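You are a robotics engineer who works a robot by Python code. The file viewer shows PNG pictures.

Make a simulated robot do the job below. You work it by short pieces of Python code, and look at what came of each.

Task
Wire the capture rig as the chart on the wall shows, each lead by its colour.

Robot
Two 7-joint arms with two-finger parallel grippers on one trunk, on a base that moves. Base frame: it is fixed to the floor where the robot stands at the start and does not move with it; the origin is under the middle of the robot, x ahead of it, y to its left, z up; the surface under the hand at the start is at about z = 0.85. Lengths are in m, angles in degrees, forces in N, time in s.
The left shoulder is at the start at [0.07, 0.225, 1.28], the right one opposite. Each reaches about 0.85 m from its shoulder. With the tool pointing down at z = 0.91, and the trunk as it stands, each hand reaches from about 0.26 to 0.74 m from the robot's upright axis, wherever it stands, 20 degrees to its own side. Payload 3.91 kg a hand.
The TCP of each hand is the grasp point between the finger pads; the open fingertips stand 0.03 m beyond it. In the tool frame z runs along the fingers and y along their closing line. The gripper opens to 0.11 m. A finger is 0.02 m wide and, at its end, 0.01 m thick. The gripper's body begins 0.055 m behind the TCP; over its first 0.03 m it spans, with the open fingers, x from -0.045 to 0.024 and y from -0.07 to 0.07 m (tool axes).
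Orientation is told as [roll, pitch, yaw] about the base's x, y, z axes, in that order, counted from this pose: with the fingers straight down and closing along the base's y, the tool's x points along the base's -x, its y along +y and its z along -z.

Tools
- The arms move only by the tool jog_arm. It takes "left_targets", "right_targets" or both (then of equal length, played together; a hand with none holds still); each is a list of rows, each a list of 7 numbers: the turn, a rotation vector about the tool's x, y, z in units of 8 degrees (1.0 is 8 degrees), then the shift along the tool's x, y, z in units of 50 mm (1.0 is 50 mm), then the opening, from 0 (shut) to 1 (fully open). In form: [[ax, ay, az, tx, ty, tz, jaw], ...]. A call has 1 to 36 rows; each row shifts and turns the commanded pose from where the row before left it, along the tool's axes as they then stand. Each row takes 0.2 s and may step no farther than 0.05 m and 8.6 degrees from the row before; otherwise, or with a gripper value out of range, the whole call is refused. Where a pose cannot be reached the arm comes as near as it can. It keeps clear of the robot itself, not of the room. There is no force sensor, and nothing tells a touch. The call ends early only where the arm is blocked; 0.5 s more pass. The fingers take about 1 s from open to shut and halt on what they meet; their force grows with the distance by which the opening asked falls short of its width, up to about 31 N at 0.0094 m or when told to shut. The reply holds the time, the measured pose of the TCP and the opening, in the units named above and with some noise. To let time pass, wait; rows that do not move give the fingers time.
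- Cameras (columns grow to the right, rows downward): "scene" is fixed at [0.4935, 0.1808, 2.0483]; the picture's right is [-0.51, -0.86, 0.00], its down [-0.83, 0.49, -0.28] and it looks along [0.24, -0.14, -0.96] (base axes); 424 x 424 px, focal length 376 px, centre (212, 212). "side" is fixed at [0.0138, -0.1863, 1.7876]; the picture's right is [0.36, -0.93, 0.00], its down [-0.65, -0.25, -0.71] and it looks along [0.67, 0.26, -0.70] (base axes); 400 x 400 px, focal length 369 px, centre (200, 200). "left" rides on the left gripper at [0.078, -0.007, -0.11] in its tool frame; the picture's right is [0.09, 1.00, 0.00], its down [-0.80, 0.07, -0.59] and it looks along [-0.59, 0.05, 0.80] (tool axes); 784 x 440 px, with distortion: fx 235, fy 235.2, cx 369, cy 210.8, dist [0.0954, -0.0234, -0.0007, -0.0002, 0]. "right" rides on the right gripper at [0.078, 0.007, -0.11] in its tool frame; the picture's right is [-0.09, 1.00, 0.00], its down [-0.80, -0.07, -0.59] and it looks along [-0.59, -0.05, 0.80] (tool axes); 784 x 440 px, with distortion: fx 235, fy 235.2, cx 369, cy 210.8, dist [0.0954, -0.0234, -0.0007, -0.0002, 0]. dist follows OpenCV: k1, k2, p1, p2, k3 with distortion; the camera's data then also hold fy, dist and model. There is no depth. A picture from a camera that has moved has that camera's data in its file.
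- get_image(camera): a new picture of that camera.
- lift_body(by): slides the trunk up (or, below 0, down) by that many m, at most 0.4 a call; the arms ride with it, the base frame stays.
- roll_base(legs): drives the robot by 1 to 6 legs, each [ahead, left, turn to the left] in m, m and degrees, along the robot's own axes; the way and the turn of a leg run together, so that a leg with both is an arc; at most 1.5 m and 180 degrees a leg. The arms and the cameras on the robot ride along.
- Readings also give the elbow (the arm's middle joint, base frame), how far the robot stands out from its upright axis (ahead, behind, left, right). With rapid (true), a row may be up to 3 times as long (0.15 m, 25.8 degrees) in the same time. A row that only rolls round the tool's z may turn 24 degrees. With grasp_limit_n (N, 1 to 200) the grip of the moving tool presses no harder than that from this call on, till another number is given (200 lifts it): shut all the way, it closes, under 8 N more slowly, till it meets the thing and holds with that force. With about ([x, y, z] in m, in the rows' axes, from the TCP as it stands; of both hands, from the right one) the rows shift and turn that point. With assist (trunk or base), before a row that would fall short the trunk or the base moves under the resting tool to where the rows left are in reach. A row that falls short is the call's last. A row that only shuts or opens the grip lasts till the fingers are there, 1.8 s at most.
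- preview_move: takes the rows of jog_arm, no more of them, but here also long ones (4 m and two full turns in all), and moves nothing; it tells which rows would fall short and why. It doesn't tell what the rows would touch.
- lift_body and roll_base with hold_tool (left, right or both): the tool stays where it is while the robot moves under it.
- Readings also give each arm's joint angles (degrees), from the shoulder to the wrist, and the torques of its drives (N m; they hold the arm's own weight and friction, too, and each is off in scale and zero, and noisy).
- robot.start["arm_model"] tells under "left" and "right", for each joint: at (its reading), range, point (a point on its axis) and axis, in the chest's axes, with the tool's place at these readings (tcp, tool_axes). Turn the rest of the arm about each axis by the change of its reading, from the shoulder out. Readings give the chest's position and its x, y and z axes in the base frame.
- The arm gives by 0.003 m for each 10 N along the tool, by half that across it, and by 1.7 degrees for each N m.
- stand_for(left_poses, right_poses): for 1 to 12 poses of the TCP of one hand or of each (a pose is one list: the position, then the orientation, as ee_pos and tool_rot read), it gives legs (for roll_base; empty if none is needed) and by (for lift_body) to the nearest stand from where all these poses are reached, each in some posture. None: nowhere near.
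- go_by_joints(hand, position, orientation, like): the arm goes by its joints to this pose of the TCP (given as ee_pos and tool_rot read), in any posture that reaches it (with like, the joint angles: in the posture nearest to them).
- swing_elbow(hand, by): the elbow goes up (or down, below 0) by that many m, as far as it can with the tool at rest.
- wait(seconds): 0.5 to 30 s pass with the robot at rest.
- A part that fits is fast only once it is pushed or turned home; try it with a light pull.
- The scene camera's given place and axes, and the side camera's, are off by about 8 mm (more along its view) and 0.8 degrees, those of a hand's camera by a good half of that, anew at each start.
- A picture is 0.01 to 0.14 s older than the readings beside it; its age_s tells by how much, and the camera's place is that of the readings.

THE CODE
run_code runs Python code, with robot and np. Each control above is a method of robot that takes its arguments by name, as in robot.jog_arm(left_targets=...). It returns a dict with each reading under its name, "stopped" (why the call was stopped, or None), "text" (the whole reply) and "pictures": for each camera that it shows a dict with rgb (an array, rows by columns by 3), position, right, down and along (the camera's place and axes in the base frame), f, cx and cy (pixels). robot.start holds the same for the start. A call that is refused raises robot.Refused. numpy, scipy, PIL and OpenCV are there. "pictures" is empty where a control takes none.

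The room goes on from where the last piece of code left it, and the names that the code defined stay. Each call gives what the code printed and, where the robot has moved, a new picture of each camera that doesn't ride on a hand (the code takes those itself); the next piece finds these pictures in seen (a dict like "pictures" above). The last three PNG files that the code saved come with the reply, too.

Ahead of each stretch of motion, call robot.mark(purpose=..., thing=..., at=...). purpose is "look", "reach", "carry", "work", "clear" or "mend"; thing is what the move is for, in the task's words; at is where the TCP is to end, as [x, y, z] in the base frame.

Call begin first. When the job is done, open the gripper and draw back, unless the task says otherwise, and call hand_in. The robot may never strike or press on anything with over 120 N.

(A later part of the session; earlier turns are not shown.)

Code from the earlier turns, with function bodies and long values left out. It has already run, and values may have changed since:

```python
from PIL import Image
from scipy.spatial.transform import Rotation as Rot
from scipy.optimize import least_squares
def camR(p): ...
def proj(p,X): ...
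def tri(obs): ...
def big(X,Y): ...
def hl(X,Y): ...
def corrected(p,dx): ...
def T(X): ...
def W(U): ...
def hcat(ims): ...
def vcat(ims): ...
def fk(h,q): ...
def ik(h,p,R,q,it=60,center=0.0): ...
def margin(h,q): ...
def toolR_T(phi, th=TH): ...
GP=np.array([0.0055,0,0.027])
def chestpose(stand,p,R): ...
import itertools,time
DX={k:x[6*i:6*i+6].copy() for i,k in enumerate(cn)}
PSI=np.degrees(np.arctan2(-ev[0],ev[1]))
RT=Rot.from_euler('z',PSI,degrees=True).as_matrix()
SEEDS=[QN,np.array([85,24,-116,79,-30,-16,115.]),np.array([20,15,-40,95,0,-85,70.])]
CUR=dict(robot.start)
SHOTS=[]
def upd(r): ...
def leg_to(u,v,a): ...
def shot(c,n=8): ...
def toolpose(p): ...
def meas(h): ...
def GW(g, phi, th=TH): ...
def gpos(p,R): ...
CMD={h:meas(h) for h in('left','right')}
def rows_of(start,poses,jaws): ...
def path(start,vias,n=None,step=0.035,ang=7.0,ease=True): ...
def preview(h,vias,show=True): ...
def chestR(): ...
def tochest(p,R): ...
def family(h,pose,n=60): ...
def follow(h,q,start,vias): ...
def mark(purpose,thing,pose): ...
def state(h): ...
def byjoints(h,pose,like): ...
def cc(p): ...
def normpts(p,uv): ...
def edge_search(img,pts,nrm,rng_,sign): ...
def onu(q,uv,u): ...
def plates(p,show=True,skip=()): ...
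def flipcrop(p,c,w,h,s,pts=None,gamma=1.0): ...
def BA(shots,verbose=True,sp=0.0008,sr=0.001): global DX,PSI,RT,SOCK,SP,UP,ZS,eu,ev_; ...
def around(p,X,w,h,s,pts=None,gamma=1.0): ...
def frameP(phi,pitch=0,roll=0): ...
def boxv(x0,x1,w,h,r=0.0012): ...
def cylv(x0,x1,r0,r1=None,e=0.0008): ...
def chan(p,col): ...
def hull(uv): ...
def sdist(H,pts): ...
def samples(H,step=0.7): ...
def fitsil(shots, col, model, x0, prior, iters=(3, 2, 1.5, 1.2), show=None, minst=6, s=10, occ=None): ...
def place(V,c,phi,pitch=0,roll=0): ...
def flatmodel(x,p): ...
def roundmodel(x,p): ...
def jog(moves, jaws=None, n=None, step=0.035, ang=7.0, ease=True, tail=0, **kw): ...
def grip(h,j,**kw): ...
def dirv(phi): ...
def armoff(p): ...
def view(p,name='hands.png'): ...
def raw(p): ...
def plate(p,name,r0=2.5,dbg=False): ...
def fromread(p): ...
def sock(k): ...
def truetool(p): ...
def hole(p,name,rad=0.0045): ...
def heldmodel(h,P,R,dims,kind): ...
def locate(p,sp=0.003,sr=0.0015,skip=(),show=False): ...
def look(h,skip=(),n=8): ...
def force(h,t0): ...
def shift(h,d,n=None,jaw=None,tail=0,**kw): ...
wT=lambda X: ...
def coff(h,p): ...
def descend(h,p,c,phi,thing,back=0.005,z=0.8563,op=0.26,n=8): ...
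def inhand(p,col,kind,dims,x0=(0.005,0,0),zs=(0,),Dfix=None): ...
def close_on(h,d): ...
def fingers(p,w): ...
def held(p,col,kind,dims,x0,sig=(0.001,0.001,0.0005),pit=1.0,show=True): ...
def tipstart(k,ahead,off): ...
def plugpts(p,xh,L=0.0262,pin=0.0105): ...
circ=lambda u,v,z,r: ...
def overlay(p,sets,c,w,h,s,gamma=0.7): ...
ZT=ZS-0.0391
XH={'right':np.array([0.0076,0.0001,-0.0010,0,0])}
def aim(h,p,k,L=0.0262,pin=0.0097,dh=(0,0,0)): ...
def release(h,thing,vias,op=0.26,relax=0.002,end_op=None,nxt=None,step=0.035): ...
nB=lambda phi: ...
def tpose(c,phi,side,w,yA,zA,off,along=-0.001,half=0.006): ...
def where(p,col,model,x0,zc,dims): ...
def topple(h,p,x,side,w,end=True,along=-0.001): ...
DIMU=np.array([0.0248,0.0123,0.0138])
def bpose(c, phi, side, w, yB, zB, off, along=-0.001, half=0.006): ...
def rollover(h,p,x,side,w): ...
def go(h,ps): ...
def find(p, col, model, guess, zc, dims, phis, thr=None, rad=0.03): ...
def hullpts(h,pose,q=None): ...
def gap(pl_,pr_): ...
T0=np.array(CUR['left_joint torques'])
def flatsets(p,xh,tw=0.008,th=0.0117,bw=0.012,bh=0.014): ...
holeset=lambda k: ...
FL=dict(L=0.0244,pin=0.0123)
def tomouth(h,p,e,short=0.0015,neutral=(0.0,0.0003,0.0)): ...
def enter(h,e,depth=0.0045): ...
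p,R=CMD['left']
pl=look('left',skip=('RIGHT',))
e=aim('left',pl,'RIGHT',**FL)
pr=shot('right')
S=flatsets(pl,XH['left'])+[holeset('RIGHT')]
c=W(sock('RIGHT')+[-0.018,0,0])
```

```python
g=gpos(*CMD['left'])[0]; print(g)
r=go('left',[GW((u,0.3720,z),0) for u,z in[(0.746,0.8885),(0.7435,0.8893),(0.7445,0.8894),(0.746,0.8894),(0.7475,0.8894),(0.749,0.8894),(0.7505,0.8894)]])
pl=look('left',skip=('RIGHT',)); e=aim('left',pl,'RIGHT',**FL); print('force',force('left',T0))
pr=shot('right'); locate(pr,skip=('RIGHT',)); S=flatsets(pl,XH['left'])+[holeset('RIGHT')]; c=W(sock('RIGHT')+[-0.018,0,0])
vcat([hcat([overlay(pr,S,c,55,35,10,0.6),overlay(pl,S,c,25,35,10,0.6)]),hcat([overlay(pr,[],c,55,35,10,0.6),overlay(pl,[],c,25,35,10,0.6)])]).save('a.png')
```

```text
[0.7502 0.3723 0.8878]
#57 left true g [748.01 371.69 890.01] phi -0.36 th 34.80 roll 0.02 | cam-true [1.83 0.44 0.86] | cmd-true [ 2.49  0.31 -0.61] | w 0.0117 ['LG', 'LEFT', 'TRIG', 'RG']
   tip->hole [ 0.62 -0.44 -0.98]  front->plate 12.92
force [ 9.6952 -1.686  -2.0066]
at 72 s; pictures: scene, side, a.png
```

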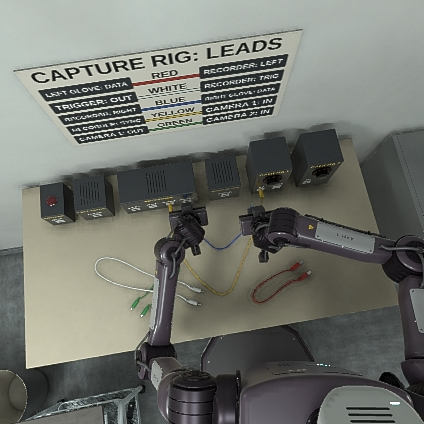

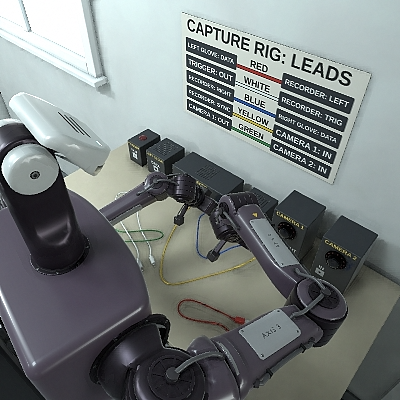

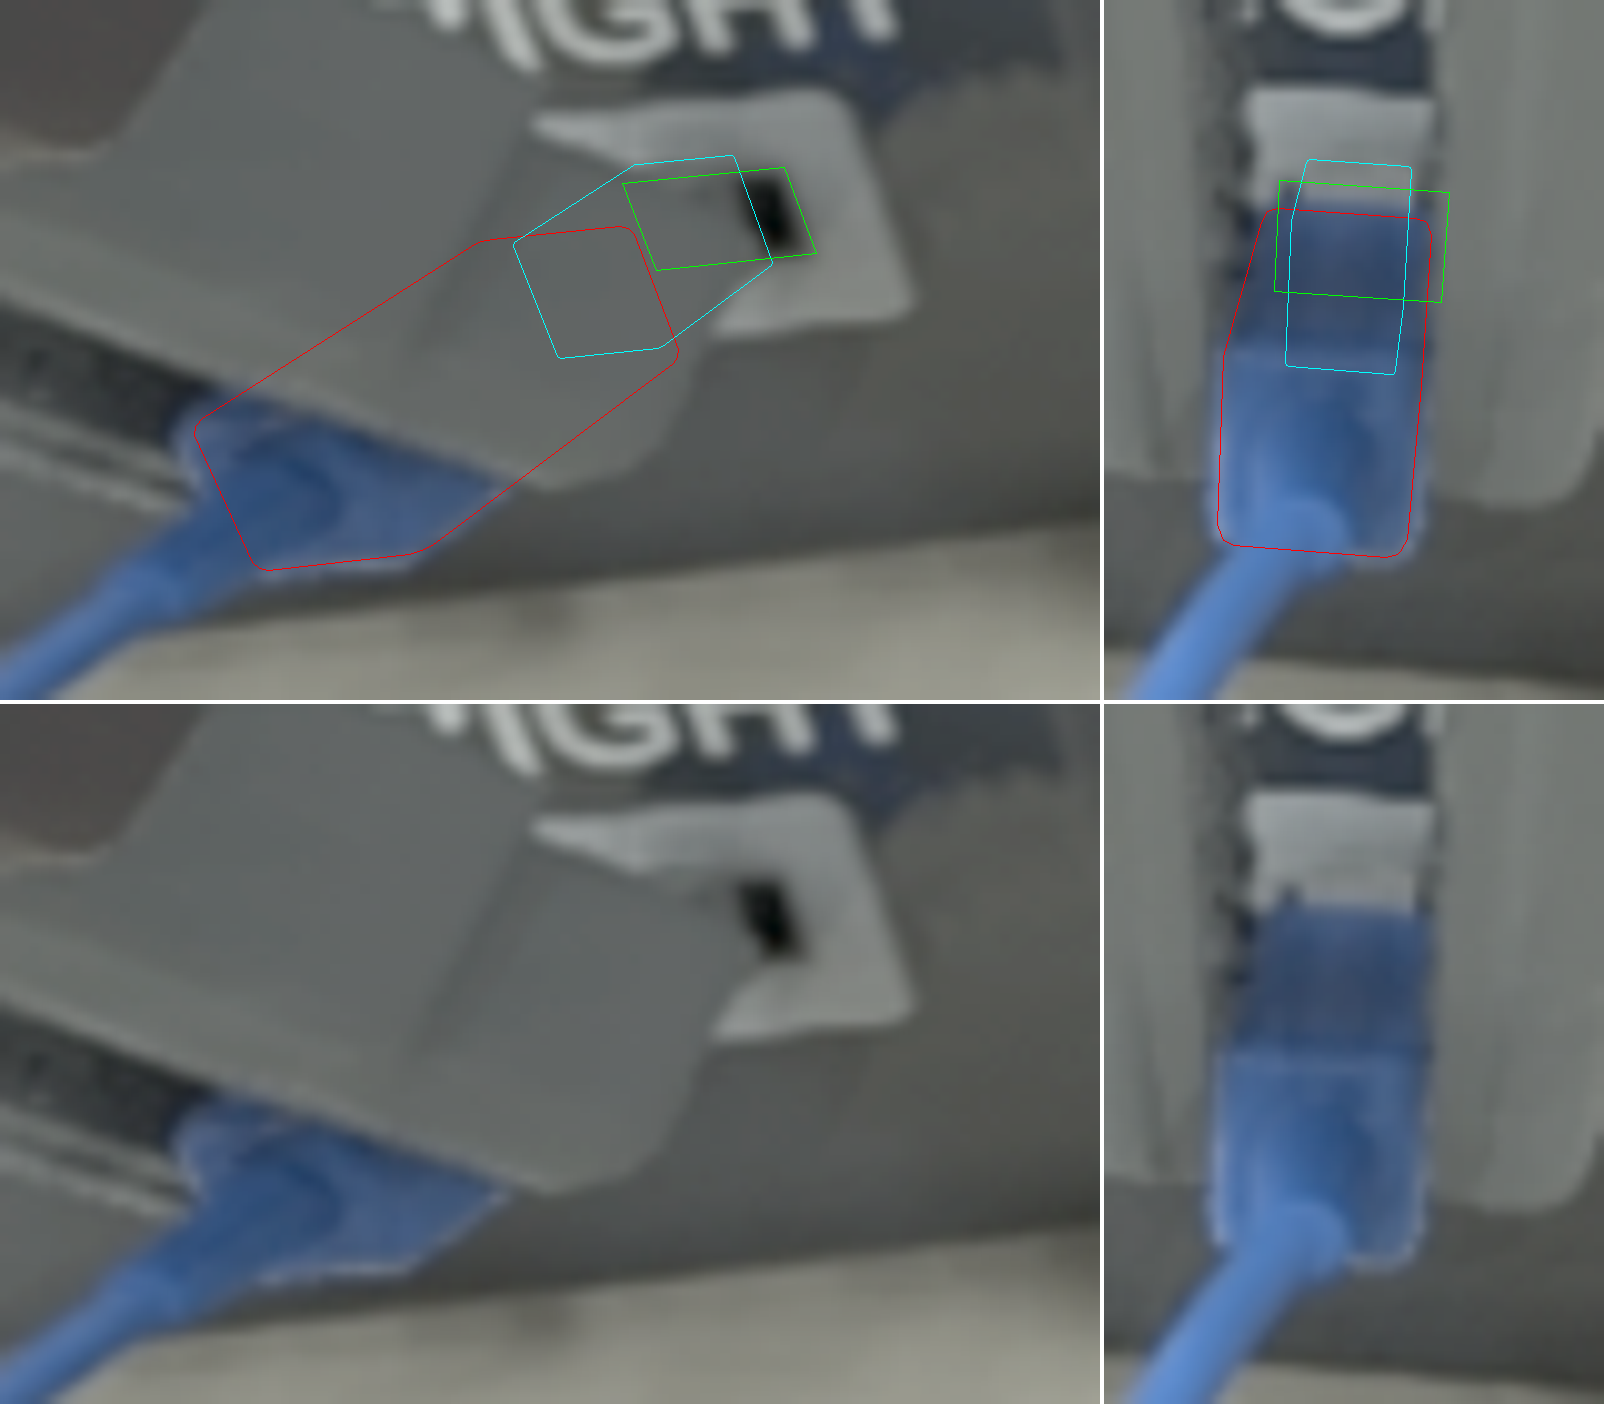

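```python
r=go('left',[GW((u,0.3717,z),0) for u,z in[(0.7483,0.8892),(0.7480,0.8887),(0.7480,0.8882),(0.7480,0.8877),(0.7484,0.8874)]])
pl=look('left',skip=('RIGHT',)); e=aim('left',pl,'RIGHT',**FL); print('force',force('left',T0))
flipcrop(pl,(370,200),35,45,9,gamma=0.7).save('a.png')
```

```text
#59 left true g [748.08 370.63 887.81] phi -0.21 th 34.79 roll 0.04 | cam-true [ 1.82  0.21 -0.35] | cmd-true [ 0.32  1.07 -0.41] | w 0.0117 ['LG', 'LEFT', 'TRIG', 'RG']
   tip->hole [0.55 0.55 1.23]  front->plate 12.85
force [ 3.7675 -1.1197 -1.0879]
at 73 s; pictures: scene, side, a.png
```

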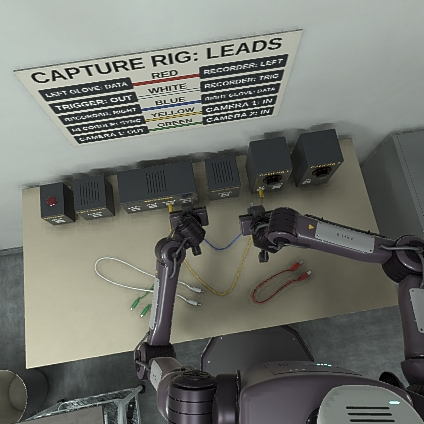

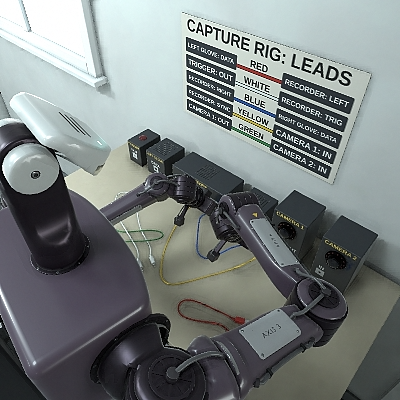

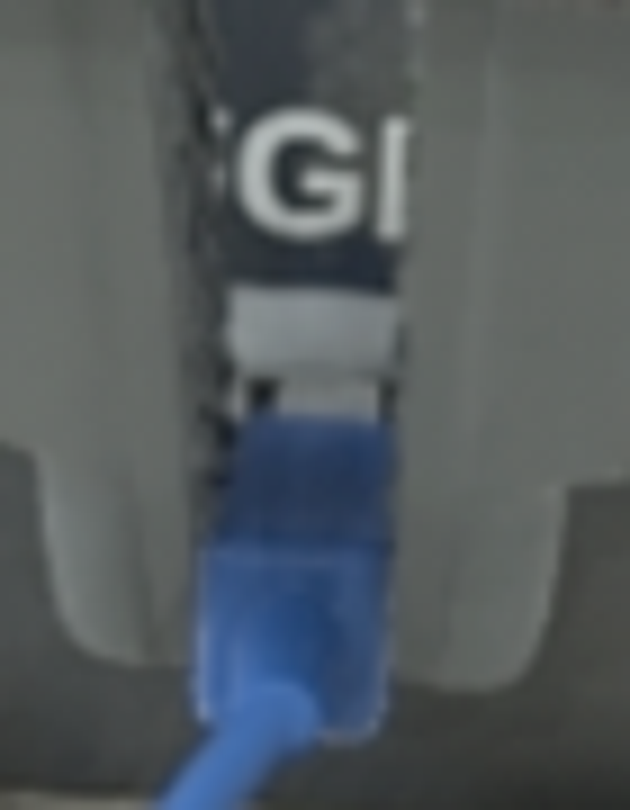

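```python
def Rp_T(phi,rho=0,pitch=0): return Rot.from_euler('ZYX',[phi,-pitch,rho],degrees=True).as_matrix()
GA_=np.array([0.0,0,0.0238])     # tongue hand: point of the tool that lies on the plug's axis
XA=0.0237                        # that point, ahead of the body's centre
def poseA(c,phi,rho,th=0.,pitch=0,xa=XA):
    Rp=Rp_T(phi,rho,pitch); R=Rp@toolR_T(0,th); return W(np.array(c)+Rp[:,0]*xa-R@GA_),RT@R
def poseB(c,phi,rho,pitch=0,along=0.007,back=0.0):
    Rp=Rp_T(phi,rho-90,pitch); R=Rp@toolR_T(0,35); return W(np.array(c)-Rp[:,0]*along-R@GP-R[:,2]*back),RT@R
def chestS(stand,pose): return chestpose(stand,T(pose[0]),RT.T@pose[1])
SEED2=SEEDS+[np.array([30,40,-40,100,-50,-60,100.]),np.array([40,30,-60,90,0,0,60.])]
def bestq(h,stand,pose,seeds=SEED2):
    p,R=chestS(stand,pose); b=(-1,None)
    for s in seeds:
        q,e=ik(h,p,R,s,40,0.15)
        if e<1.5e-3 and margin(h,q)>b[0]: b=(margin(h,q),q)
    return b
t=time.time()
for stand in[(0.12,0.40,0,1.28)]:
    for c,phi in[((0.67,0.345,0.857),0),((0.67,0.21,0.857),0),((0.62,0.33,0.857),-20),((0.517,0.062,0.857),-64),((0.48,0.045,0.857),-64)]:
        m,q=bestq('right',stand,poseA(c,phi,0)); print('pick',c,phi,int(m),None if q is None else np.round(q))
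    for c in[(0.60,0.33,1.0),(0.60,0.48,1.0)]:
      for phi in(0,-25,-50,-75):
        for rho in(45,65,90):
            a=bestq('right',stand,poseA(c,phi,rho)); b=bestq('left',stand,poseB(c,phi,rho))
            print(c,phi,rho,'A',int(a[0]),None if a[1] is None else np.round(a[1]),'B',int(b[0]),None if b[1] is None else np.round(b[1]))
print(time.time()-t)
```

```text
pick (0.67, 0.345, 0.857) 0 12 [ 32. -10. -10.  65. -22. -98.  36.]
pick (0.67, 0.21, 0.857) 0 14 [  84.   24. -108.   61.  -69.    5.  129.]
pick (0.62, 0.33, 0.857) -20 11 [  20.   -8.  -13.   82.  -13. -103.   47.]
pick (0.517, 0.062, 0.857) -64 7 [  -1.    0.   21.  108.    1. -108.   42.]
pick (0.48, 0.045, 0.857) -64 7 [  -5.   -2.   26.  113.    2. -108.   37.]
(0.6, 0.33, 1.0) 0 45 A 30 [ 82.  51. -92.  96. -49.  25. 142.] B 25 [ 14.  19. -35. 119. -41. -53. 108.]
(0.6, 0.33, 1.0) 0 65 A 33 [ 72.  55. -91.  93. -30.  40. 139.] B 25 [  9.   3. -38. 118. -10. -81.  59.]
(0.6, 0.33, 1.0) 0 90 A 35 [ 38.  44. -52.  77. -48.  54. 115.] B 13 [  31.    4.  -57.  108.   -5. -102.   62.]
(0.6, 0.33, 1.0) -25 45 A 16 [ 36.  47. -35. 109. -67. -11. 150.] B 32 [ 41.  35. -51. 109. -51. -16. 119.]
(0.6, 0.33, 1.0) -25 65 A 33 [ 17.  52. -28. 110. -45.   5. 137.] B 31 [ 83.  35. -94. 113. -43. -21. 140.]
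(0.6, 0.33, 1.0) -25 90 A 42 [  7.  48. -29. 101. -25.  30. 126.] B 21 [ 14.  -2. -37. 113. -22. -92.  35.]
(0.6, 0.33, 1.0) -50 45 A 8 [ 17.  34. -17. 121. -72. -41. 164.] B 48 [ 82.  37. -99.  95. -32.  25. 121.]
(0.6, 0.33, 1.0) -50 65 A 19 [ -9.  28.  -6. 124. -41. -28. 128.] B 40 [  89.   34. -101.  103.  -38.    6.  118.]
(0.6, 0.33, 1.0) -50 90 A 29 [ 44.  62. -99. 114.  42.   1. 143.] B 33 [  95.   26. -103.  110.  -48.  -18.  119.]
(0.6, 0.33, 1.0) -75 45 A 15 [  1.  15. -14. 128. -50. -75. 149.] B 39 [  90.   20. -108.   72.  -42.   54.   99.]
(0.6, 0.33, 1.0) -75 65 A 13 [  55.   57. -103.  130.   38.  -54.  143.] B 40 [  94.   26. -107.   87.  -41.   32.   96.]
(0.6, 0.33, 1.0) -75 90 A 24 [ -1.  43. -58. 119.  47. -10. 110.] B 39 [  98.   29. -107.  104.  -40.    3.   92.]
(0.6, 0.48, 1.0) 0 45 A 23 [ 75.  29. -82.  89. -52.  11. 149.] B 17 [  4.  40. -12. 126. -55. -30. 118.]
(0.6, 0.48, 1.0) 0 65 A 28 [ 66.  36. -83.  90. -32.  23. 143.] B 16 [ 40.  50. -47. 127. -64. -42. 142.]
(0.6, 0.48, 1.0) 0 90 A 39 [ 37.  27. -51.  77. -44.  37. 117.] B 17 [  9.  15. -31. 126. -12. -97.  45.]
(0.6, 0.48, 1.0) -25 45 A 13 [ 39.  20. -39. 101. -71. -33. 152.] B 30 [ 33.  60. -42. 113. -49.   5. 115.]
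(0.6, 0.48, 1.0) -25 65 A 37 [ 24.  28. -38. 106. -44. -17. 133.] B 23 [ 45.  57. -50. 120. -58. -15. 116.]
(0.6, 0.48, 1.0) -25 90 A 44 [ 13.  28. -39.  99. -24.  12. 118.] B 18 [  95.   48. -103.  126.  -57.  -29.  135.]
(0.6, 0.48, 1.0) -50 45 A 25 [ 15.   2. -25. 112. -59. -70. 142.] B 42 [  87.   56. -105.   98.  -36.   39.  109.]
(0.6, 0.48, 1.0) -50 65 A 26 [  5.  19. -38. 118. -13. -43. 115.] B 34 [  93.   58. -106.  109.  -40.   18.  104.]
(0.6, 0.48, 1.0) -50 90 A 36 [ 43.  37. -98. 107.  44. -15. 133.] B 22 [  98.   56. -108.  122.  -44.  -10.  101.]
(0.6, 0.48, 1.0) -75 45 A 29 [ 29.  15. -66. 114.  33. -84. 112.] B 30 [  95.   36. -116.   75.  -51.   63.   83.]
(0.6, 0.48, 1.0) -75 65 A 28 [  4.   6. -59. 114.  54. -44.  75.] B 35 [  98.   45. -111.   93.  -48.   40.   81.]
(0.6, 0.48, 1.0) -75 90 A 32 [  4.  14. -66. 105.  52. -10.  93.] B 31 [ 100.   54. -110.  112.  -43.   11.   76.]
3.7886295318603516
at 73 s; pictures: none, as the robot has not moved
```

```python
SEED3=SEED2+[np.array([120,30,-120,80,-75,35,130.]),np.array([20,-5,-10,85,-15,-100,45.])]
PS=[('b1 A','right',poseA((0.655,0.32,0.857),0,0)),('b2 A','right',poseA((0.64,0.2,0.857),-15,0)),('hoA','right',poseA((0.6,0.32,1.0),-25,70)),('hoB','left',poseB((0.6,0.32,1.0),-25,70)),
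    ('RIGHT','left',GW((0.77,0.3715,0.889),0)),('RG','left',GW((0.77,0.246,0.889),0)),('r1 A','right',poseA((0.517,0.062,0.857),-64,0)),('ho2A','right',poseA((0.6,0.50,1.0),-35,80)),('ho2B','left',poseB((0.6,0.50,1.0),-35,80)),
    ('w2','left',GW((0.461,0.40,0.856),-113)),('TRIGGER','left',GW((0.77,0.784,0.889),0)),('g2','right',GW((0.457,0.55,0.856),140)),('C2IN','right',GW((0.77,-0.026,0.889),0))]
print([p[0] for p in PS]); t=time.time()
for u,v,a in itertools.product([0.13,0.17],[0.30,0.35,0.40],[-6,2,10]):
    print((u,v,a),[int(bestq(h,(u,v,a,1.28),ps,SEED3)[0]) for _,h,ps in PS])
print(time.time()-t)
```

```text
['b1 A', 'b2 A', 'hoA', 'hoB', 'RIGHT', 'RG', 'r1 A', 'ho2A', 'ho2B', 'w2', 'TRIGGER', 'g2', 'C2IN']
(0.13, 0.3, -6) [5, 13, 38, 18, 39, 33, 7, 31, 17, 28, 44, -1, 42]
(0.13, 0.3, 2) [12, 11, 31, 23, 39, 22, 7, 38, 23, 33, 40, 5, 41]
(0.13, 0.3, 10) [13, 11, 27, 29, 31, 10, 7, 36, 28, 33, 42, 18, 43]
(0.13, 0.35, -6) [13, 13, 38, 20, 41, 25, 7, 38, 16, 28, 44, 4, 42]
(0.13, 0.35, 2) [13, 13, 30, 27, 34, 13, 7, 36, 22, 34, 41, 17, 41]
(0.13, 0.35, 10) [13, 13, 26, 33, 23, 0, 7, 31, 27, 34, 42, 27, 46]
(0.13, 0.4, -6) [13, 14, 37, 25, 36, 15, 7, 38, 15, 31, 43, 15, 41]
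(0.13, 0.4, 2) [14, 14, 31, 29, 27, 2, 7, 33, 20, 35, 41, 24, 41]
(0.13, 0.4, 10) [14, 15, 27, 32, 15, -1, 7, 27, 27, 35, 42, 33, 48]
(0.17, 0.3, -6) [12, 11, 30, 10, 40, 34, 7, 34, 10, 22, 49, -1, 42]
(0.17, 0.3, 2) [11, 9, 25, 17, 41, 26, 8, 36, 15, 26, 42, 9, 41]
(0.17, 0.3, 10) [11, 7, 19, 21, 35, 16, 9, 32, 21, 32, 41, 20, 43]
(0.17, 0.35, -6) [13, 12, 29, 15, 41, 27, 7, 36, 7, 23, 48, 8, 41]
(0.17, 0.35, 2) [12, 12, 24, 19, 36, 17, 7, 31, 14, 27, 42, 19, 43]
(0.17, 0.35, 10) [12, 10, 19, 26, 28, 7, 8, 26, 20, 33, 41, 28, 47]
(0.17, 0.4, -6) [13, 13, 30, 19, 38, 19, 7, 32, 8, 26, 46, 18, 41]
(0.17, 0.4, 2) [13, 14, 24, 24, 30, 8, 7, 27, 14, 30, 41, 26, 44]
(0.17, 0.4, 10) [13, 15, 20, 28, 20, -1, 7, 22, 19, 34, 41, 34, 51]
24.415809154510498
at 73 s; pictures: none, as the robot has not moved
```

```python
ph=6.0; dn=np.array([0.662,0.337,0.8566])
mark('mend','blue lead (lay the plug down to grip it anew)',GW(dn,ph))
r=jog({'left':[GW((0.725,0.368,0.892),0),GW((0.672,0.341,0.885),ph),GW(dn+[0,0,0.008],ph),GW(dn,ph)],
       'right':[GW((0.68,0.168,0.935),0)]},step=0.025)
r=grip('left',0.26)
if CUR['left_grip_width']<0.024: upd(robot.wait(seconds=0.5))
p,R=CMD['left']; WAITL=GW((0.60,0.42,1.0),-20); mark('clear','blue lead',WAITL)
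r=jog({'left':[(p-R[:,2]*0.03+[0,0,0.005],R),GW((0.625,0.38,0.95),-8),WAITL]})
pl=look('left'); view(pl); print(CUR['left_joint angles'],CUR['clock'])
```

```text
#60 left true g [ 600.63  420.23 1000.75] phi -20.40 th 35.03 roll -0.24 | cam-true [0.84 0.31 0.02] | cmd-true [-0.63 -0.23 -0.75] | w 0.0289 ['LG', 'LEFT', 'TRIG', 'RIGHT', 'RG']
[-26.1, 65.6, 29.0, 138.0, -72.0, -27.5, 105.7] 77.8
at 78 s; pictures: scene, side, hands.png
```

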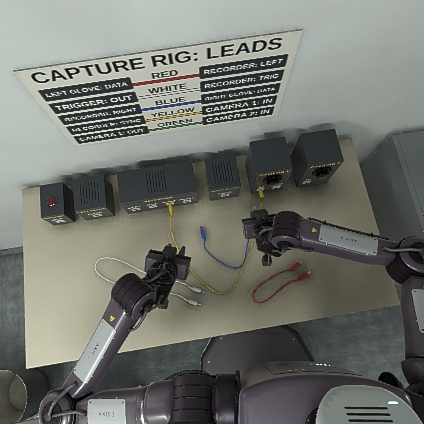

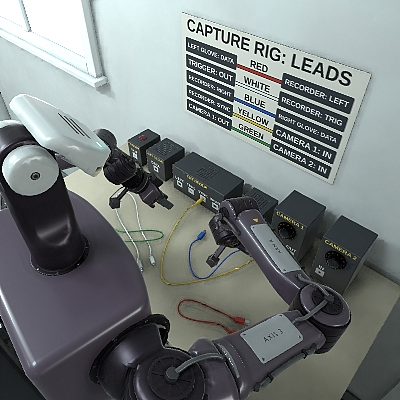

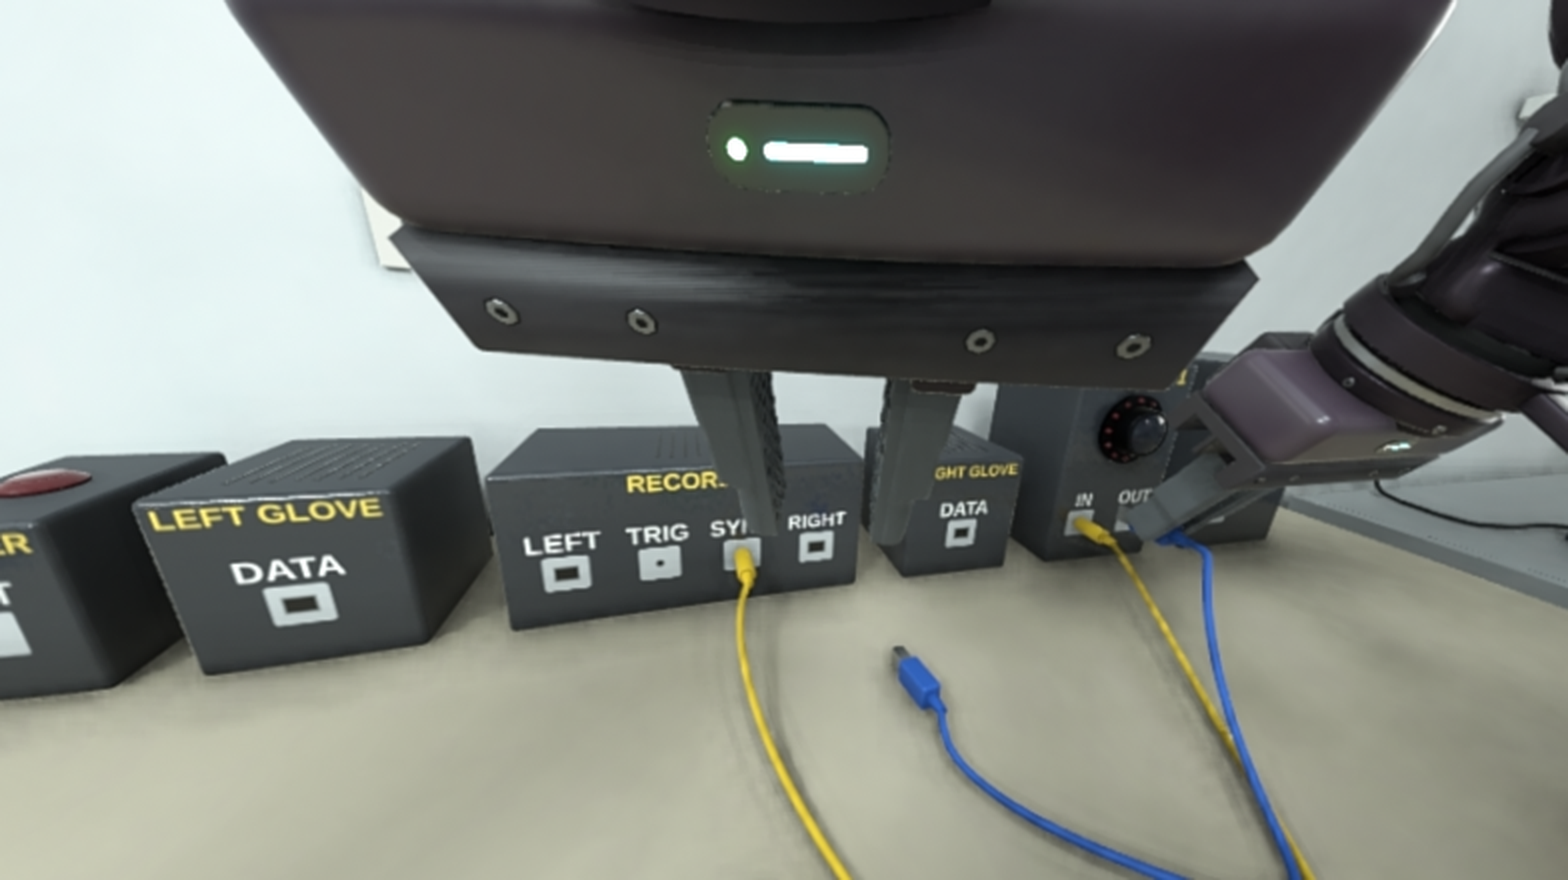

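```python
X,e=tri([(cc(SHOTS[0]),big(305,1217)),(cc(SHOTS[2]),hl(1037,216))]); print('cart top corner',T(X),e)
X,e=tri([(cc(SHOTS[0]),big(428,1165)),(cc(SHOTS[2]),hl(908,117))]); print('caster',T(X),e)
print('left elbow',T(CUR['left_elbow']),'right elbow',T(CUR['right_elbow']))
st2=(0.13,0.355,1.0,1.28)
for h in('left','right'):
    q,e=ik(h,*chestS(st2,CMD[h]),CUR[h+'_joint angles'],60); Pj=fk(h,q)[3]; print(h,np.round(q),e,Rot.from_euler('z',1,degrees=True).apply(Pj[3])+[0.13,0.355,1.28])
print(leg_to(0.13,0.355,1.0))
```

```text
cart top corner [0.1868 0.7578 0.6818] [array([-0.,  0.]), array([-0.,  0.])]
caster [0.1381 0.7401 0.0647] [array([-0.1,  0.2]), array([-0.2,  0.1])]
left elbow [0.2588 0.6837 1.169 ] right elbow [ 0.4413 -0.118   1.2036]
left [ 63.  38. -66. 121. -83. -43. 138.] 5.2226854444207646e-05 [0.4115 0.7558 1.1756]
right [ 78.  53. -94. 110. -55. -39. 136.] 5.943660108064181e-05 [ 0.3941 -0.0943  1.239 ]
[-0.014637931855855593, 0.15635577629263978, 11.394519381694181]
at 78 s; pictures: none, as the robot has not moved
```

```python
mark('mend','blue lead (stand for the hand-over)',CMD['right'])
r=upd(robot.roll_base(legs=[leg_to(0.13,0.35,1.0)],hold_tool='both')); print(r['text'])
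x,y,hd=CUR['robot x, y, heading']; print(T([x,y,0]),hd-PSI)
def locate(p,sp=0.003,sr=0.0015,skip=(),show=False):
    p.pop('fix',None); q0=corrected(p,DX[p['cam']])
    pre=np.r_[camR(q0).T@W(-BIAS[p['cam']]),0,0,0]; p['fix']=pre; plates(p,False,skip); ks=list(p['pl'])
    if not ks: return
    Xs=W(np.array([sock(k) for k in ks])); uv=np.array([p['pl'][k]['c'] for k in ks])
    f=lambda e:np.r_[((proj(corrected(q0,e),Xs)-uv)/0.12).ravel(),(e-pre)/([sp]*3+[sr]*3)]
    so=least_squares(f,pre,x_scale=0.001,loss='soft_l1'); p['fix']=so.x
    if show: print(ks,np.round(so.fun,1))
BIAS={'left':np.zeros(3),'right':np.zeros(3)}
for h in('left','right'):
    old=gpos(*CMD[h]); CMD[h]=meas(h); print(h,old,gpos(*CMD[h]))
pl=look('left'); pr=look('right'); locate(pl,show=True); locate(pr,show=True)
```

```text
clock: 84.6
left_ee_pos: [0.7036, 0.1767, 1.0263]
left_tool_rot: [0.1, -34.8, -41.1]
left_grip_width: 0.0289
left_joint angles: [62.4, 39.5, -65.5, 123.8, -84.4, -43.3, 139.5]
left_joint torques: [9.52, 0.81, 8.81, 1.86, 0.48, -0.19, 0.11]
left_elbow: [0.6555, 0.5509, 1.1759]
right_ee_pos: [0.6816, -0.0913, 0.9593]
right_tool_rot: [0.0, -35.0, -21.3]
right_grip_width: 0.0117
right_joint angles: [73.1, 53.9, -88.5, 112.2, -58.5, -42.2, 136.8]
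right_joint torques: [10.54, 1.68, 6.71, 3.11, 0.94, -0.32, 0.06]
right_elbow: [0.3332, -0.2453, 1.2268]
trunk travel left (down, up): [-0.776, 0.164]
robot x, y, heading: [0.2464, 0.2729, -19.9]
stands out: [0.558, 0.265, 0.475, 0.523]
chest position: [0.2525, 0.2696, 1.28]
chest axes: [[0.9395, -0.3424, -0.0042], [0.3424, 0.9396, 0.0004], [0.0038, -0.0018, 1.0]]
[0.1304 0.3438 0.    ] 1.4054806183058197
left (array([0.6 , 0.42, 1.  ]), np.float64(-20.000000000000014), np.float64(35.0), np.float64(-1.5902773407317582e-15)) (array([0.6009, 0.4173, 1.0022]), np.float64(-19.816682862797652), np.float64(34.96141713238247), np.float64(0.17812555506499608))
right (array([0.68 , 0.168, 0.935]), np.float64(-1.5937719613965979e-15), np.float64(34.99999999999999), np.float64(7.951386703658791e-16)) (array([0.6796, 0.1638, 0.9348]), np.float64(0.2072540272905608), np.float64(34.9129373426073), np.float64(-0.03672034114917087))
#61 left true g [ 601.04  415.22 1001.14] phi -19.80 th 34.96 roll 0.16 | cam-true [-0.18  2.09  1.04] | cmd-true [-0.18  2.09  1.04] | w 0.0289 ['LG', 'LEFT', 'TRIG', 'RIGHT', 'RG']
#62 right true g [678.79 162.59 934.06] phi 0.07 th 34.91 roll -0.03 | cam-true [0.83 1.26 0.79] | cmd-true [0.83 1.26 0.79] | w 0.0117 ['TRIG', 'RIGHT', 'RG', 'C1OUT', 'C2IN']
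['LG', 'LEFT', 'TRIG', 'RIGHT', 'RG'] [ 0.2  0.  -1.4  0.1  0.2 -0.   0.8 -0.9 -0.2  0.7 -0.6 -0.3  0.4 -0.   0.1 -0.3]
['TRIG', 'RIGHT', 'RG', 'C1OUT', 'C2IN'] [-0.3  0.2  0.8 -0.3 -1.3  0.4  1.5 -0.9 -0.5  0.3 -0.3 -0.3 -0.2  0.  -1.6  0.5]
at 85 s; pictures: scene, side
```

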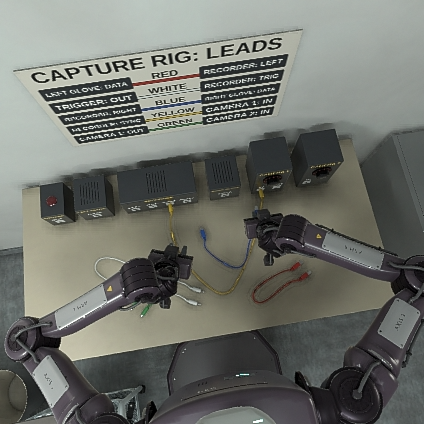

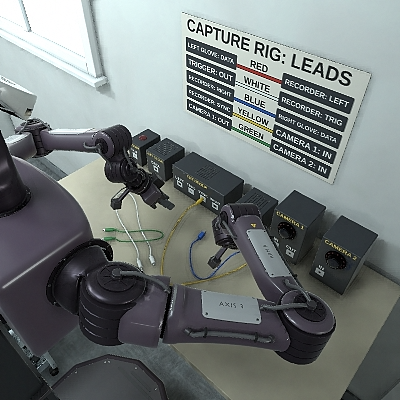

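```python
CMD['left']=truetool(pl); CMD['right']=truetool(pr); BIAS['left']=np.array([0.3,1.5,0.5])*1e-3; BIAS['right']=np.array([0.5,1.2,0.5])*1e-3
def preview2(L,Rr,jl=0.26,jr=0.1):
    r=robot.preview_move(left_targets=rows_of(CMD['left'],L,[jl]*len(L)),right_targets=rows_of(CMD['right'],Rr,[jr]*len(Rr))); return r['text']
c2=np.array([0.671,0.243,0.857])
for c,phi,rho in[((0.61,0.29,0.99),-25,70),((0.61,0.29,0.99),-25,90),((0.62,0.30,0.98),-35,80),((0.63,0.28,0.98),-15,80),((0.62,0.3,0.98),-45,90)]:
    Rr=[GW(c2-[0.0065,0,0],-5),poseA(c2+[0,0,0.02],-5,0),poseA(c2,-5,0),poseA(c2+[-0.01,0,0.05],-8,10),poseA(c,phi,rho),poseA(c,phi,rho)]
    L=[CMD['left']]*4+[poseB(c,phi,rho,back=0.04),poseB(c,phi,rho)]
    print(c,phi,rho,preview2(L,Rr))
```

```text
(0.61, 0.29, 0.99) -25 70 every row is in reach
(0.61, 0.29, 0.99) -25 90 every row is in reach
(0.62, 0.3, 0.98) -35 80 every row is in reach
(0.63, 0.28, 0.98) -15 80 every row is in reach
(0.62, 0.3, 0.98) -45 90 every row is in reach
at 85 s; pictures: scene, side
```

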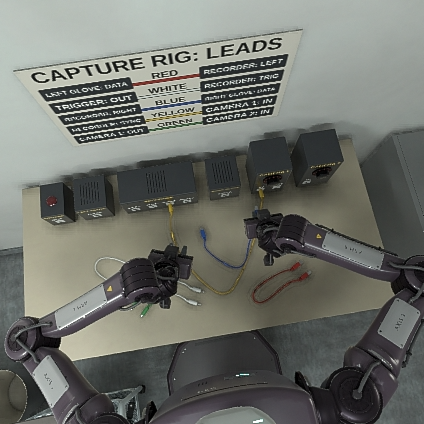

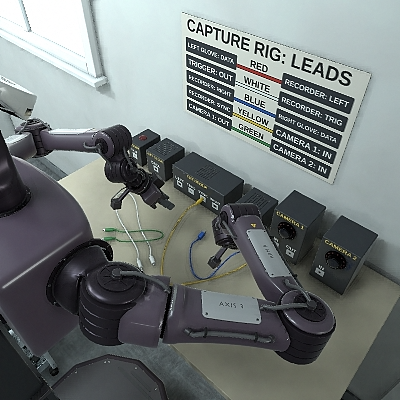

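```python
GA_=np.array([0.0,0,0.0257]); XA=0.0232
ph=-6.0; dn=np.array([0.650,0.243,0.8566])
mark('mend','blue lead (lay the plug down to grip it by its tongue)',GW(dn,ph))
r=jog({'right':[GW((0.658,0.225,0.90),-4),GW(dn+[0,0,0.008],ph),GW(dn,ph)]},step=0.025)
r=grip('right',0.24)
if CUR['right_grip_width']<0.022: upd(robot.wait(seconds=0.5))
c2=dn+0.0064*dirv(ph); c2[2]=ZT+0.007
mark('reach','blue lead (tongue)',poseA(c2,ph,0))
p,R=CMD['right']
r=jog({'right':[(p+[0,0,0.014],R),poseA(c2+[0,0,0.022],ph,0)]})
def lookA(h,n=8):
    p=shot(h,n); locate(p); P_,R_=truetool(p); Pc=CMD[h][0]; print('#%d %s tcp'%(p['id'],h),np.round(T(P_)*1e3,1),'cmd-true',np.round(T(Pc-P_)*1e3,1),'rot err',np.round(np.degrees(Rot.from_matrix(R_.T@CMD[h][1]).as_rotvec()),2),'w',p['w'],list(p['pl']),np.round(p['q'])); p['off']=Pc-P_; return p
pr=lookA('right'); view(pr)
x,im=find(pr,'blue',flatmodel,c2,ZT+0.007,DIMU,range(-36,20,6),rad=0.012); im.save('a.png')
```

```text
#63 right tcp [679.7 240.9 904.7] cmd-true [ 0.2 -1.  -0.2] rot err [-0.08  0.17  0.17] w 0.0269 ['C2IN'] [ 79.  22. -93.  71. -80.  -7. 146.]
  plug [656.  241.5 856.8] phi 7.2 dims [25.  12.2 13.9] cost 4.1 | from grasp point: along -18.3 left -1.8 z -20.8
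at 91 s; pictures: scene, side, hands.png, a.png
```

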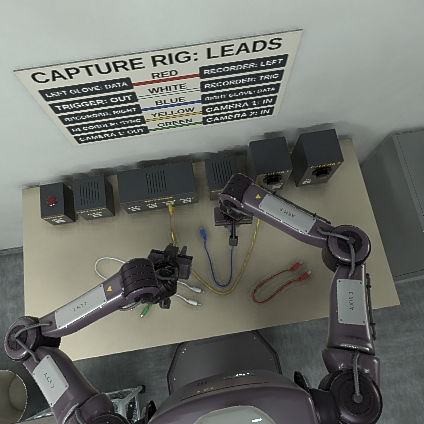

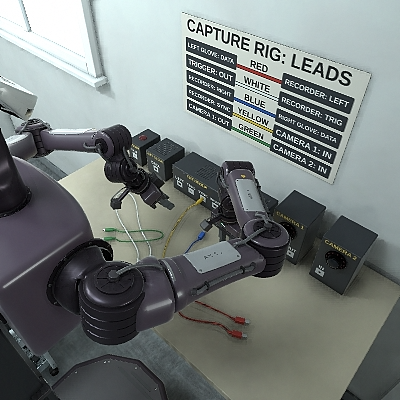

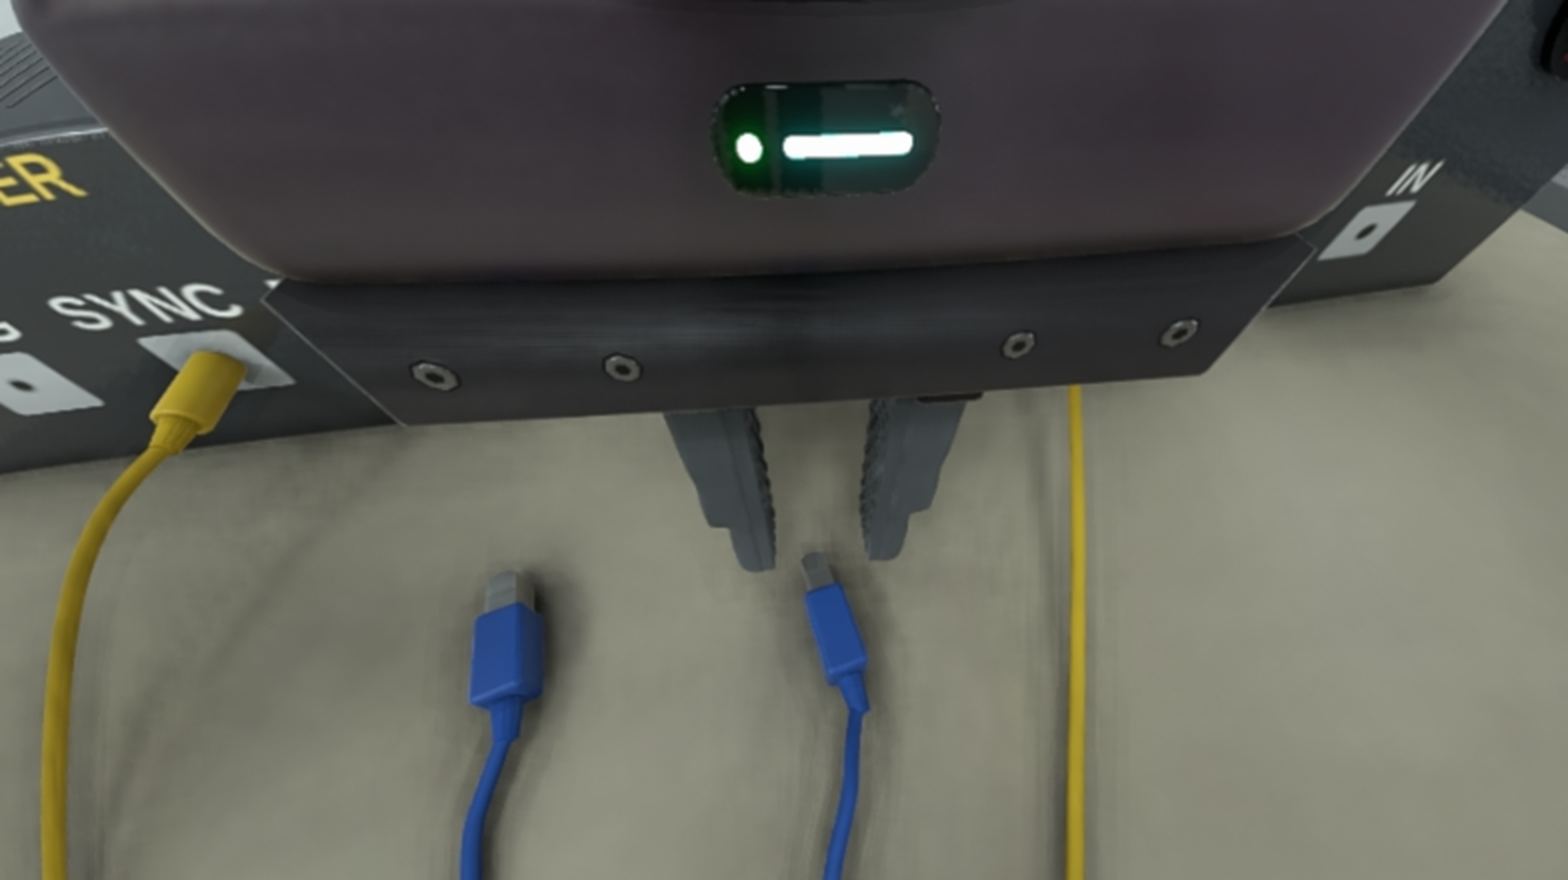

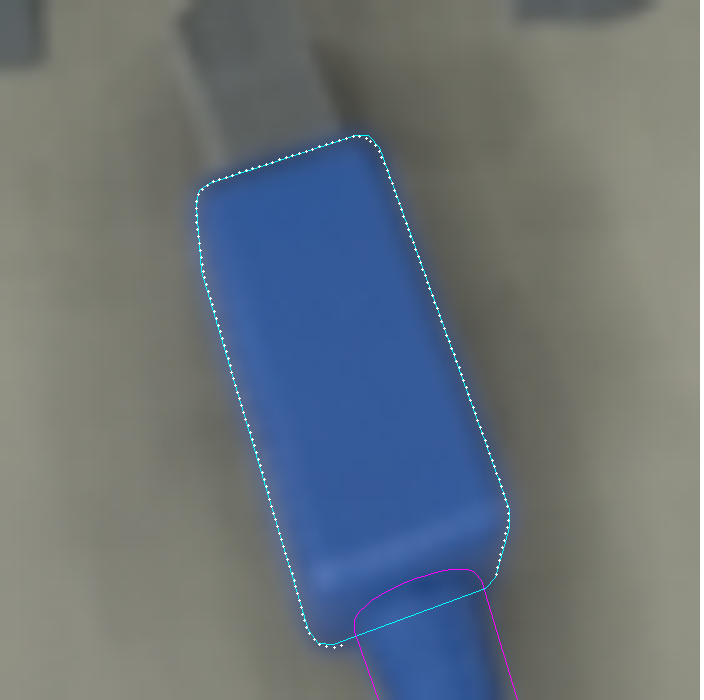

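```python
B2=x.copy()
a=around(pr,B2[:3]+0.014*dirv(B2[3]),24,24,15,gamma=0.75).rotate(180)
xb1,im=find(pr,'blue',flatmodel,[0.668,0.337],ZT+0.007,DIMU,range(-20,40,6),rad=0.016)
b=around(pr,xb1[:3]+0.014*dirv(xb1[3]),28,28,13,gamma=0.75).rotate(180)
hcat([b,a]).save('a.png')
def plus(pose,off): return pose[0]+off,pose[1]
G=plus(poseA(B2[:3],B2[3],0),pr['off']*0.6)
r=jog({'right':[plus(G,np.array([0,0,0.012])),G]},n=4)
pr=lookA('right')
def relplug(p,x):
    P_,R_=truetool(p); return R_.T@(W(x[:3])-P_)
x,im=where(pr,'blue',flatmodel,B2,ZT+0.007,DIMU); print('plug centre in tool',np.round(relplug(pr,x)*1e3,2))
hcat([im,flipcrop(pr,(372,150),45,50,8)]).save('b.png')
```

```text
plug [669.5 336.3 856.8] phi 10.0 dims [24.7 12.4 14.8] cost 9.5 | from grasp point: along -14.5 left 93.9 z -20.8
#64 right tcp [681.3 244.5 881.8] cmd-true [-1.7 -0.7  0.6] rot err [-0.01 -0.02 -0.17] w 0.0269 ['TRIG'] [  82.   20. -104.   70.  -72.   -1.  135.]
  plug [657.9 241.6 856.8] phi 7.1 dims [24.8 12.4 13.9] cost 3.2 | from grasp point: along -18.1 left -0.1 z 2.0
plug centre in tool [23.56 -0.07 25.01]
at 93 s; pictures: scene, side, a.png, b.png
```

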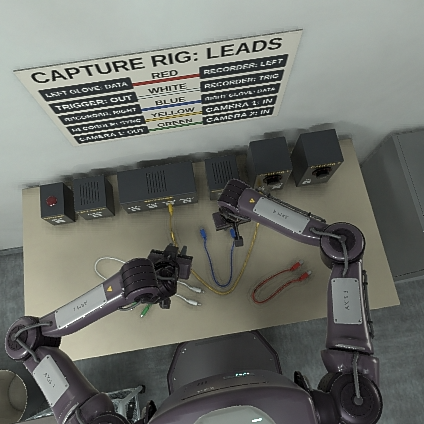

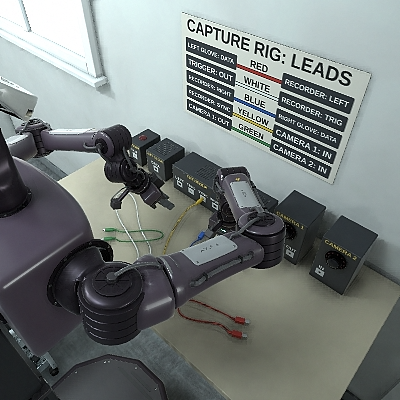

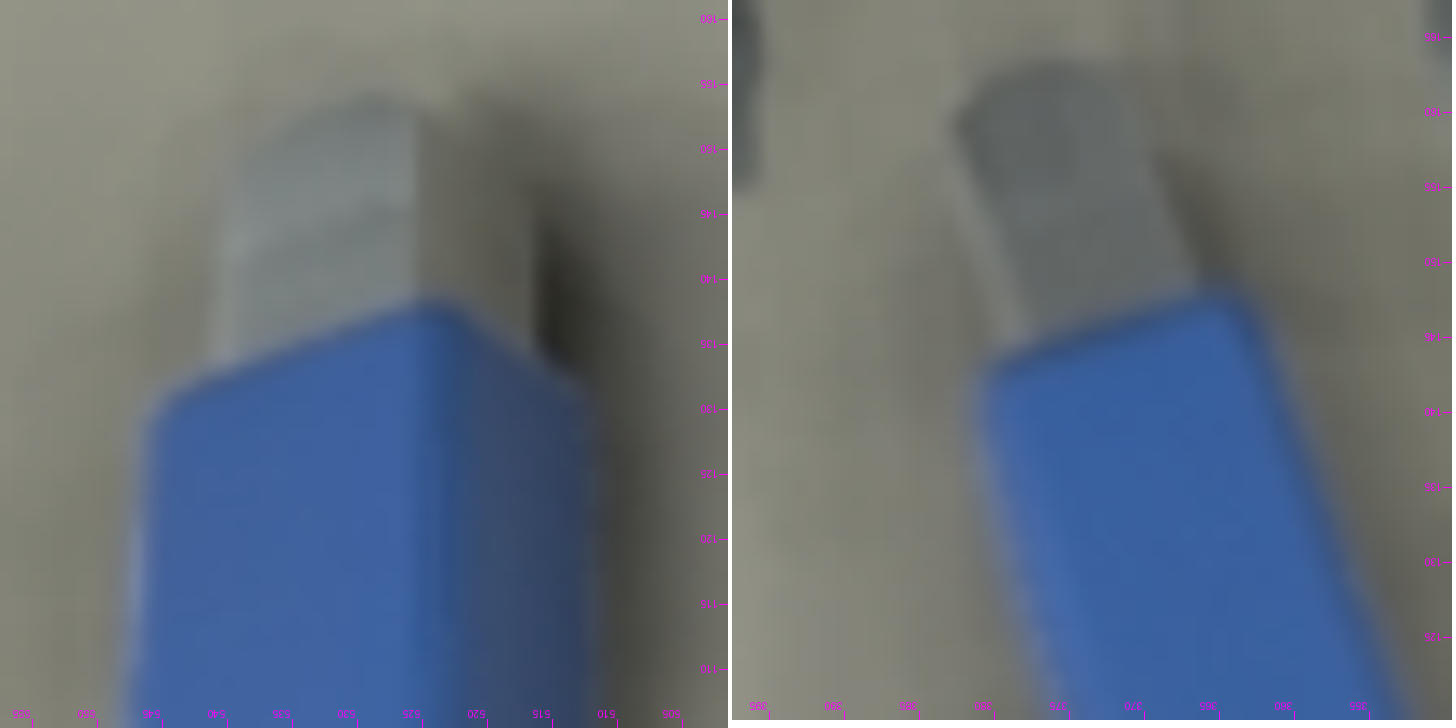

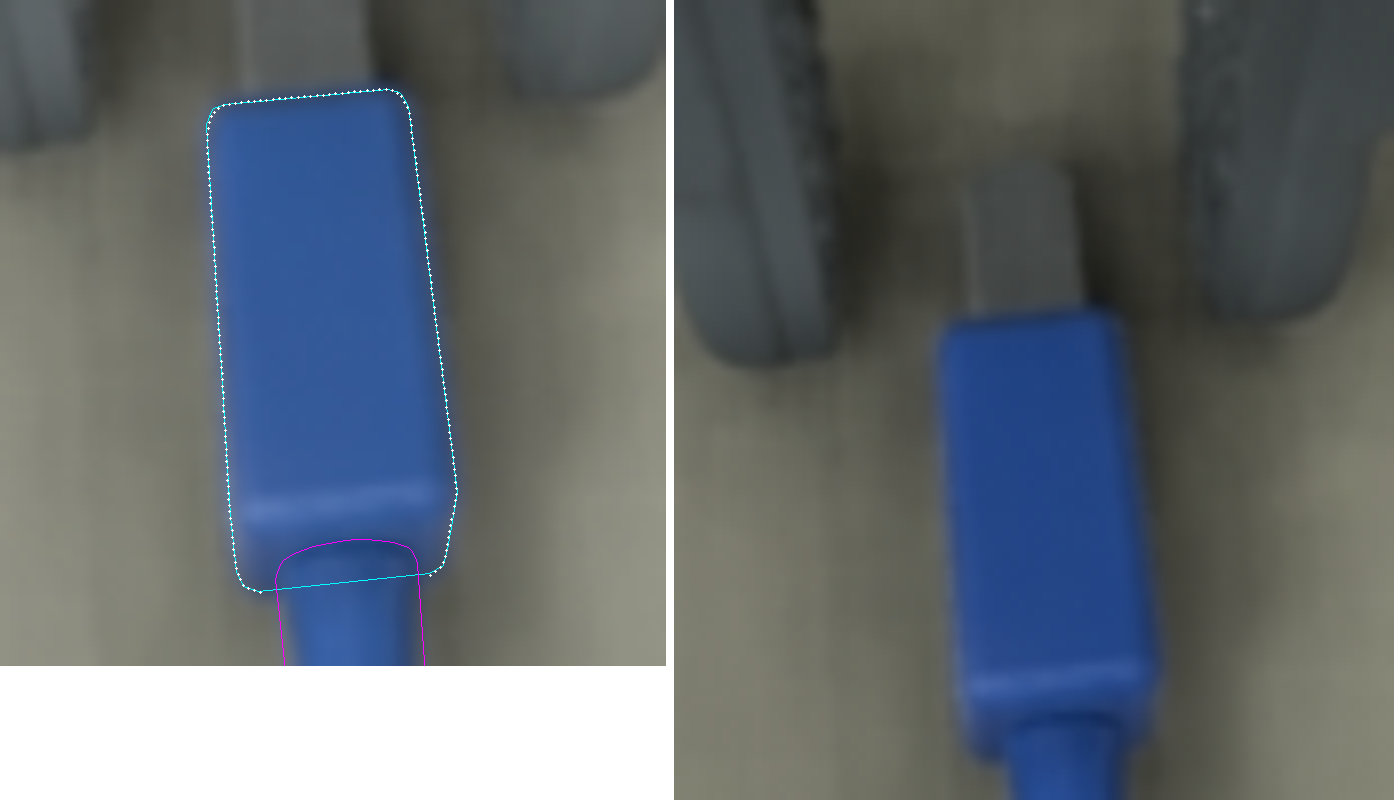

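```python
r=grip('right',0.0); print(CUR['right_grip_width']); assert 0.006<CUR['right_grip_width']<0.009
pr=lookA('right')
def inA(p,col,c0,sig=(0.001,0.001,0.0005)):
    # plug held by the tongue: centre in the tool's axes, yaw and pitch
    P_,R_=truetool(p); Rp=R_@toolR_T(0,0).T
    def m(x,_):
        Rq=Rp@frameP(x[3],x[4]); c=P_+R_@x[:3]
        return boxv(-0.0124,0.0124,0.0123,0.0139)@Rq.T+c,[cylv(-0.0254,-0.0124,0.0035,0.0042)@Rq.T+c]
    x,so,im=fitsil([p],col,m,[*c0,0,0],lambda x:[*((x[:3]-c0)/sig),x[3]/1.0,x[4]/1.5],show=True,iters=(2.5,1.5,1.2))
    print(' in tongue hand',np.round(x*[1e3,1e3,1e3,1,1],2),round(so.cost,1),len(so.fun)); return x,im
xa,im=inA(pr,'blue',np.array([0.02356,0,0.025])); im.save('a.png')
HC,HPHI,HRHO=np.array([0.615,0.285,0.98]),-20.,80.
mark('carry','blue lead (turn the plug and hand it over)',poseA(HC,HPHI,HRHO))
c=B2[:3]
r=jog({'right':[poseA(c+[-0.002,0,0.02],B2[3],0),poseA(c+[-0.02,0.015,0.075],-5,25),poseA(HC,HPHI,HRHO)],
       'left':[GW((0.59,0.42,1.01),-20),poseB(HC+[0,0.03,0],HPHI,HRHO,back=0.06),poseB(HC,HPHI,HRHO,back=0.04)]},{'left':0.29},tail=1)
pl=lookA('left'); pr=lookA('right'); print(CUR['clock'])
Image.fromarray(np.vstack([pl['rgb'][::-1,::-1],pr['rgb'][::-1,::-1]])).resize((1568,1760),Image.LANCZOS).save('hands.png')
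xa2,im=inA(pr,'blue',xa[:3])
```

```text
0.0068
#65 right tcp [681.  243.5 882.5] cmd-true [-1.4  0.3 -0. ] rot err [-0.01 -0.01  0.31] w 0.0068 ['TRIG'] [  83.   20. -104.   70.  -72.   -1.  134.]
 in tongue hand [25.91  0.39 23.8  -0.48  0.81] 8.3 192
#66 left tcp [ 580.5  311.  1037.2] cmd-true [-0.5 -2.5 -0. ] rot err [0.05 0.03 0.03] w 0.0319 ['LEFT', 'TRIG', 'RIGHT', 'RG'] [ 82.  26. -86. 118. -70. -35. 155.]
#67 right tcp [626.2 248.7 983.8] cmd-true [2.4 4.4 0.6] rot err [ 0.14  0.12 -0.13] w 0.0068 ['LG', 'TRIG'] [ 46.  64. -81. 104.   0.  28. 145.]
97.8
 in tongue hand [ 25.83   0.19  24.23  -1.04 -10.15] 13.6 194
at 98 s; pictures: scene, side, a.png, hands.png
```

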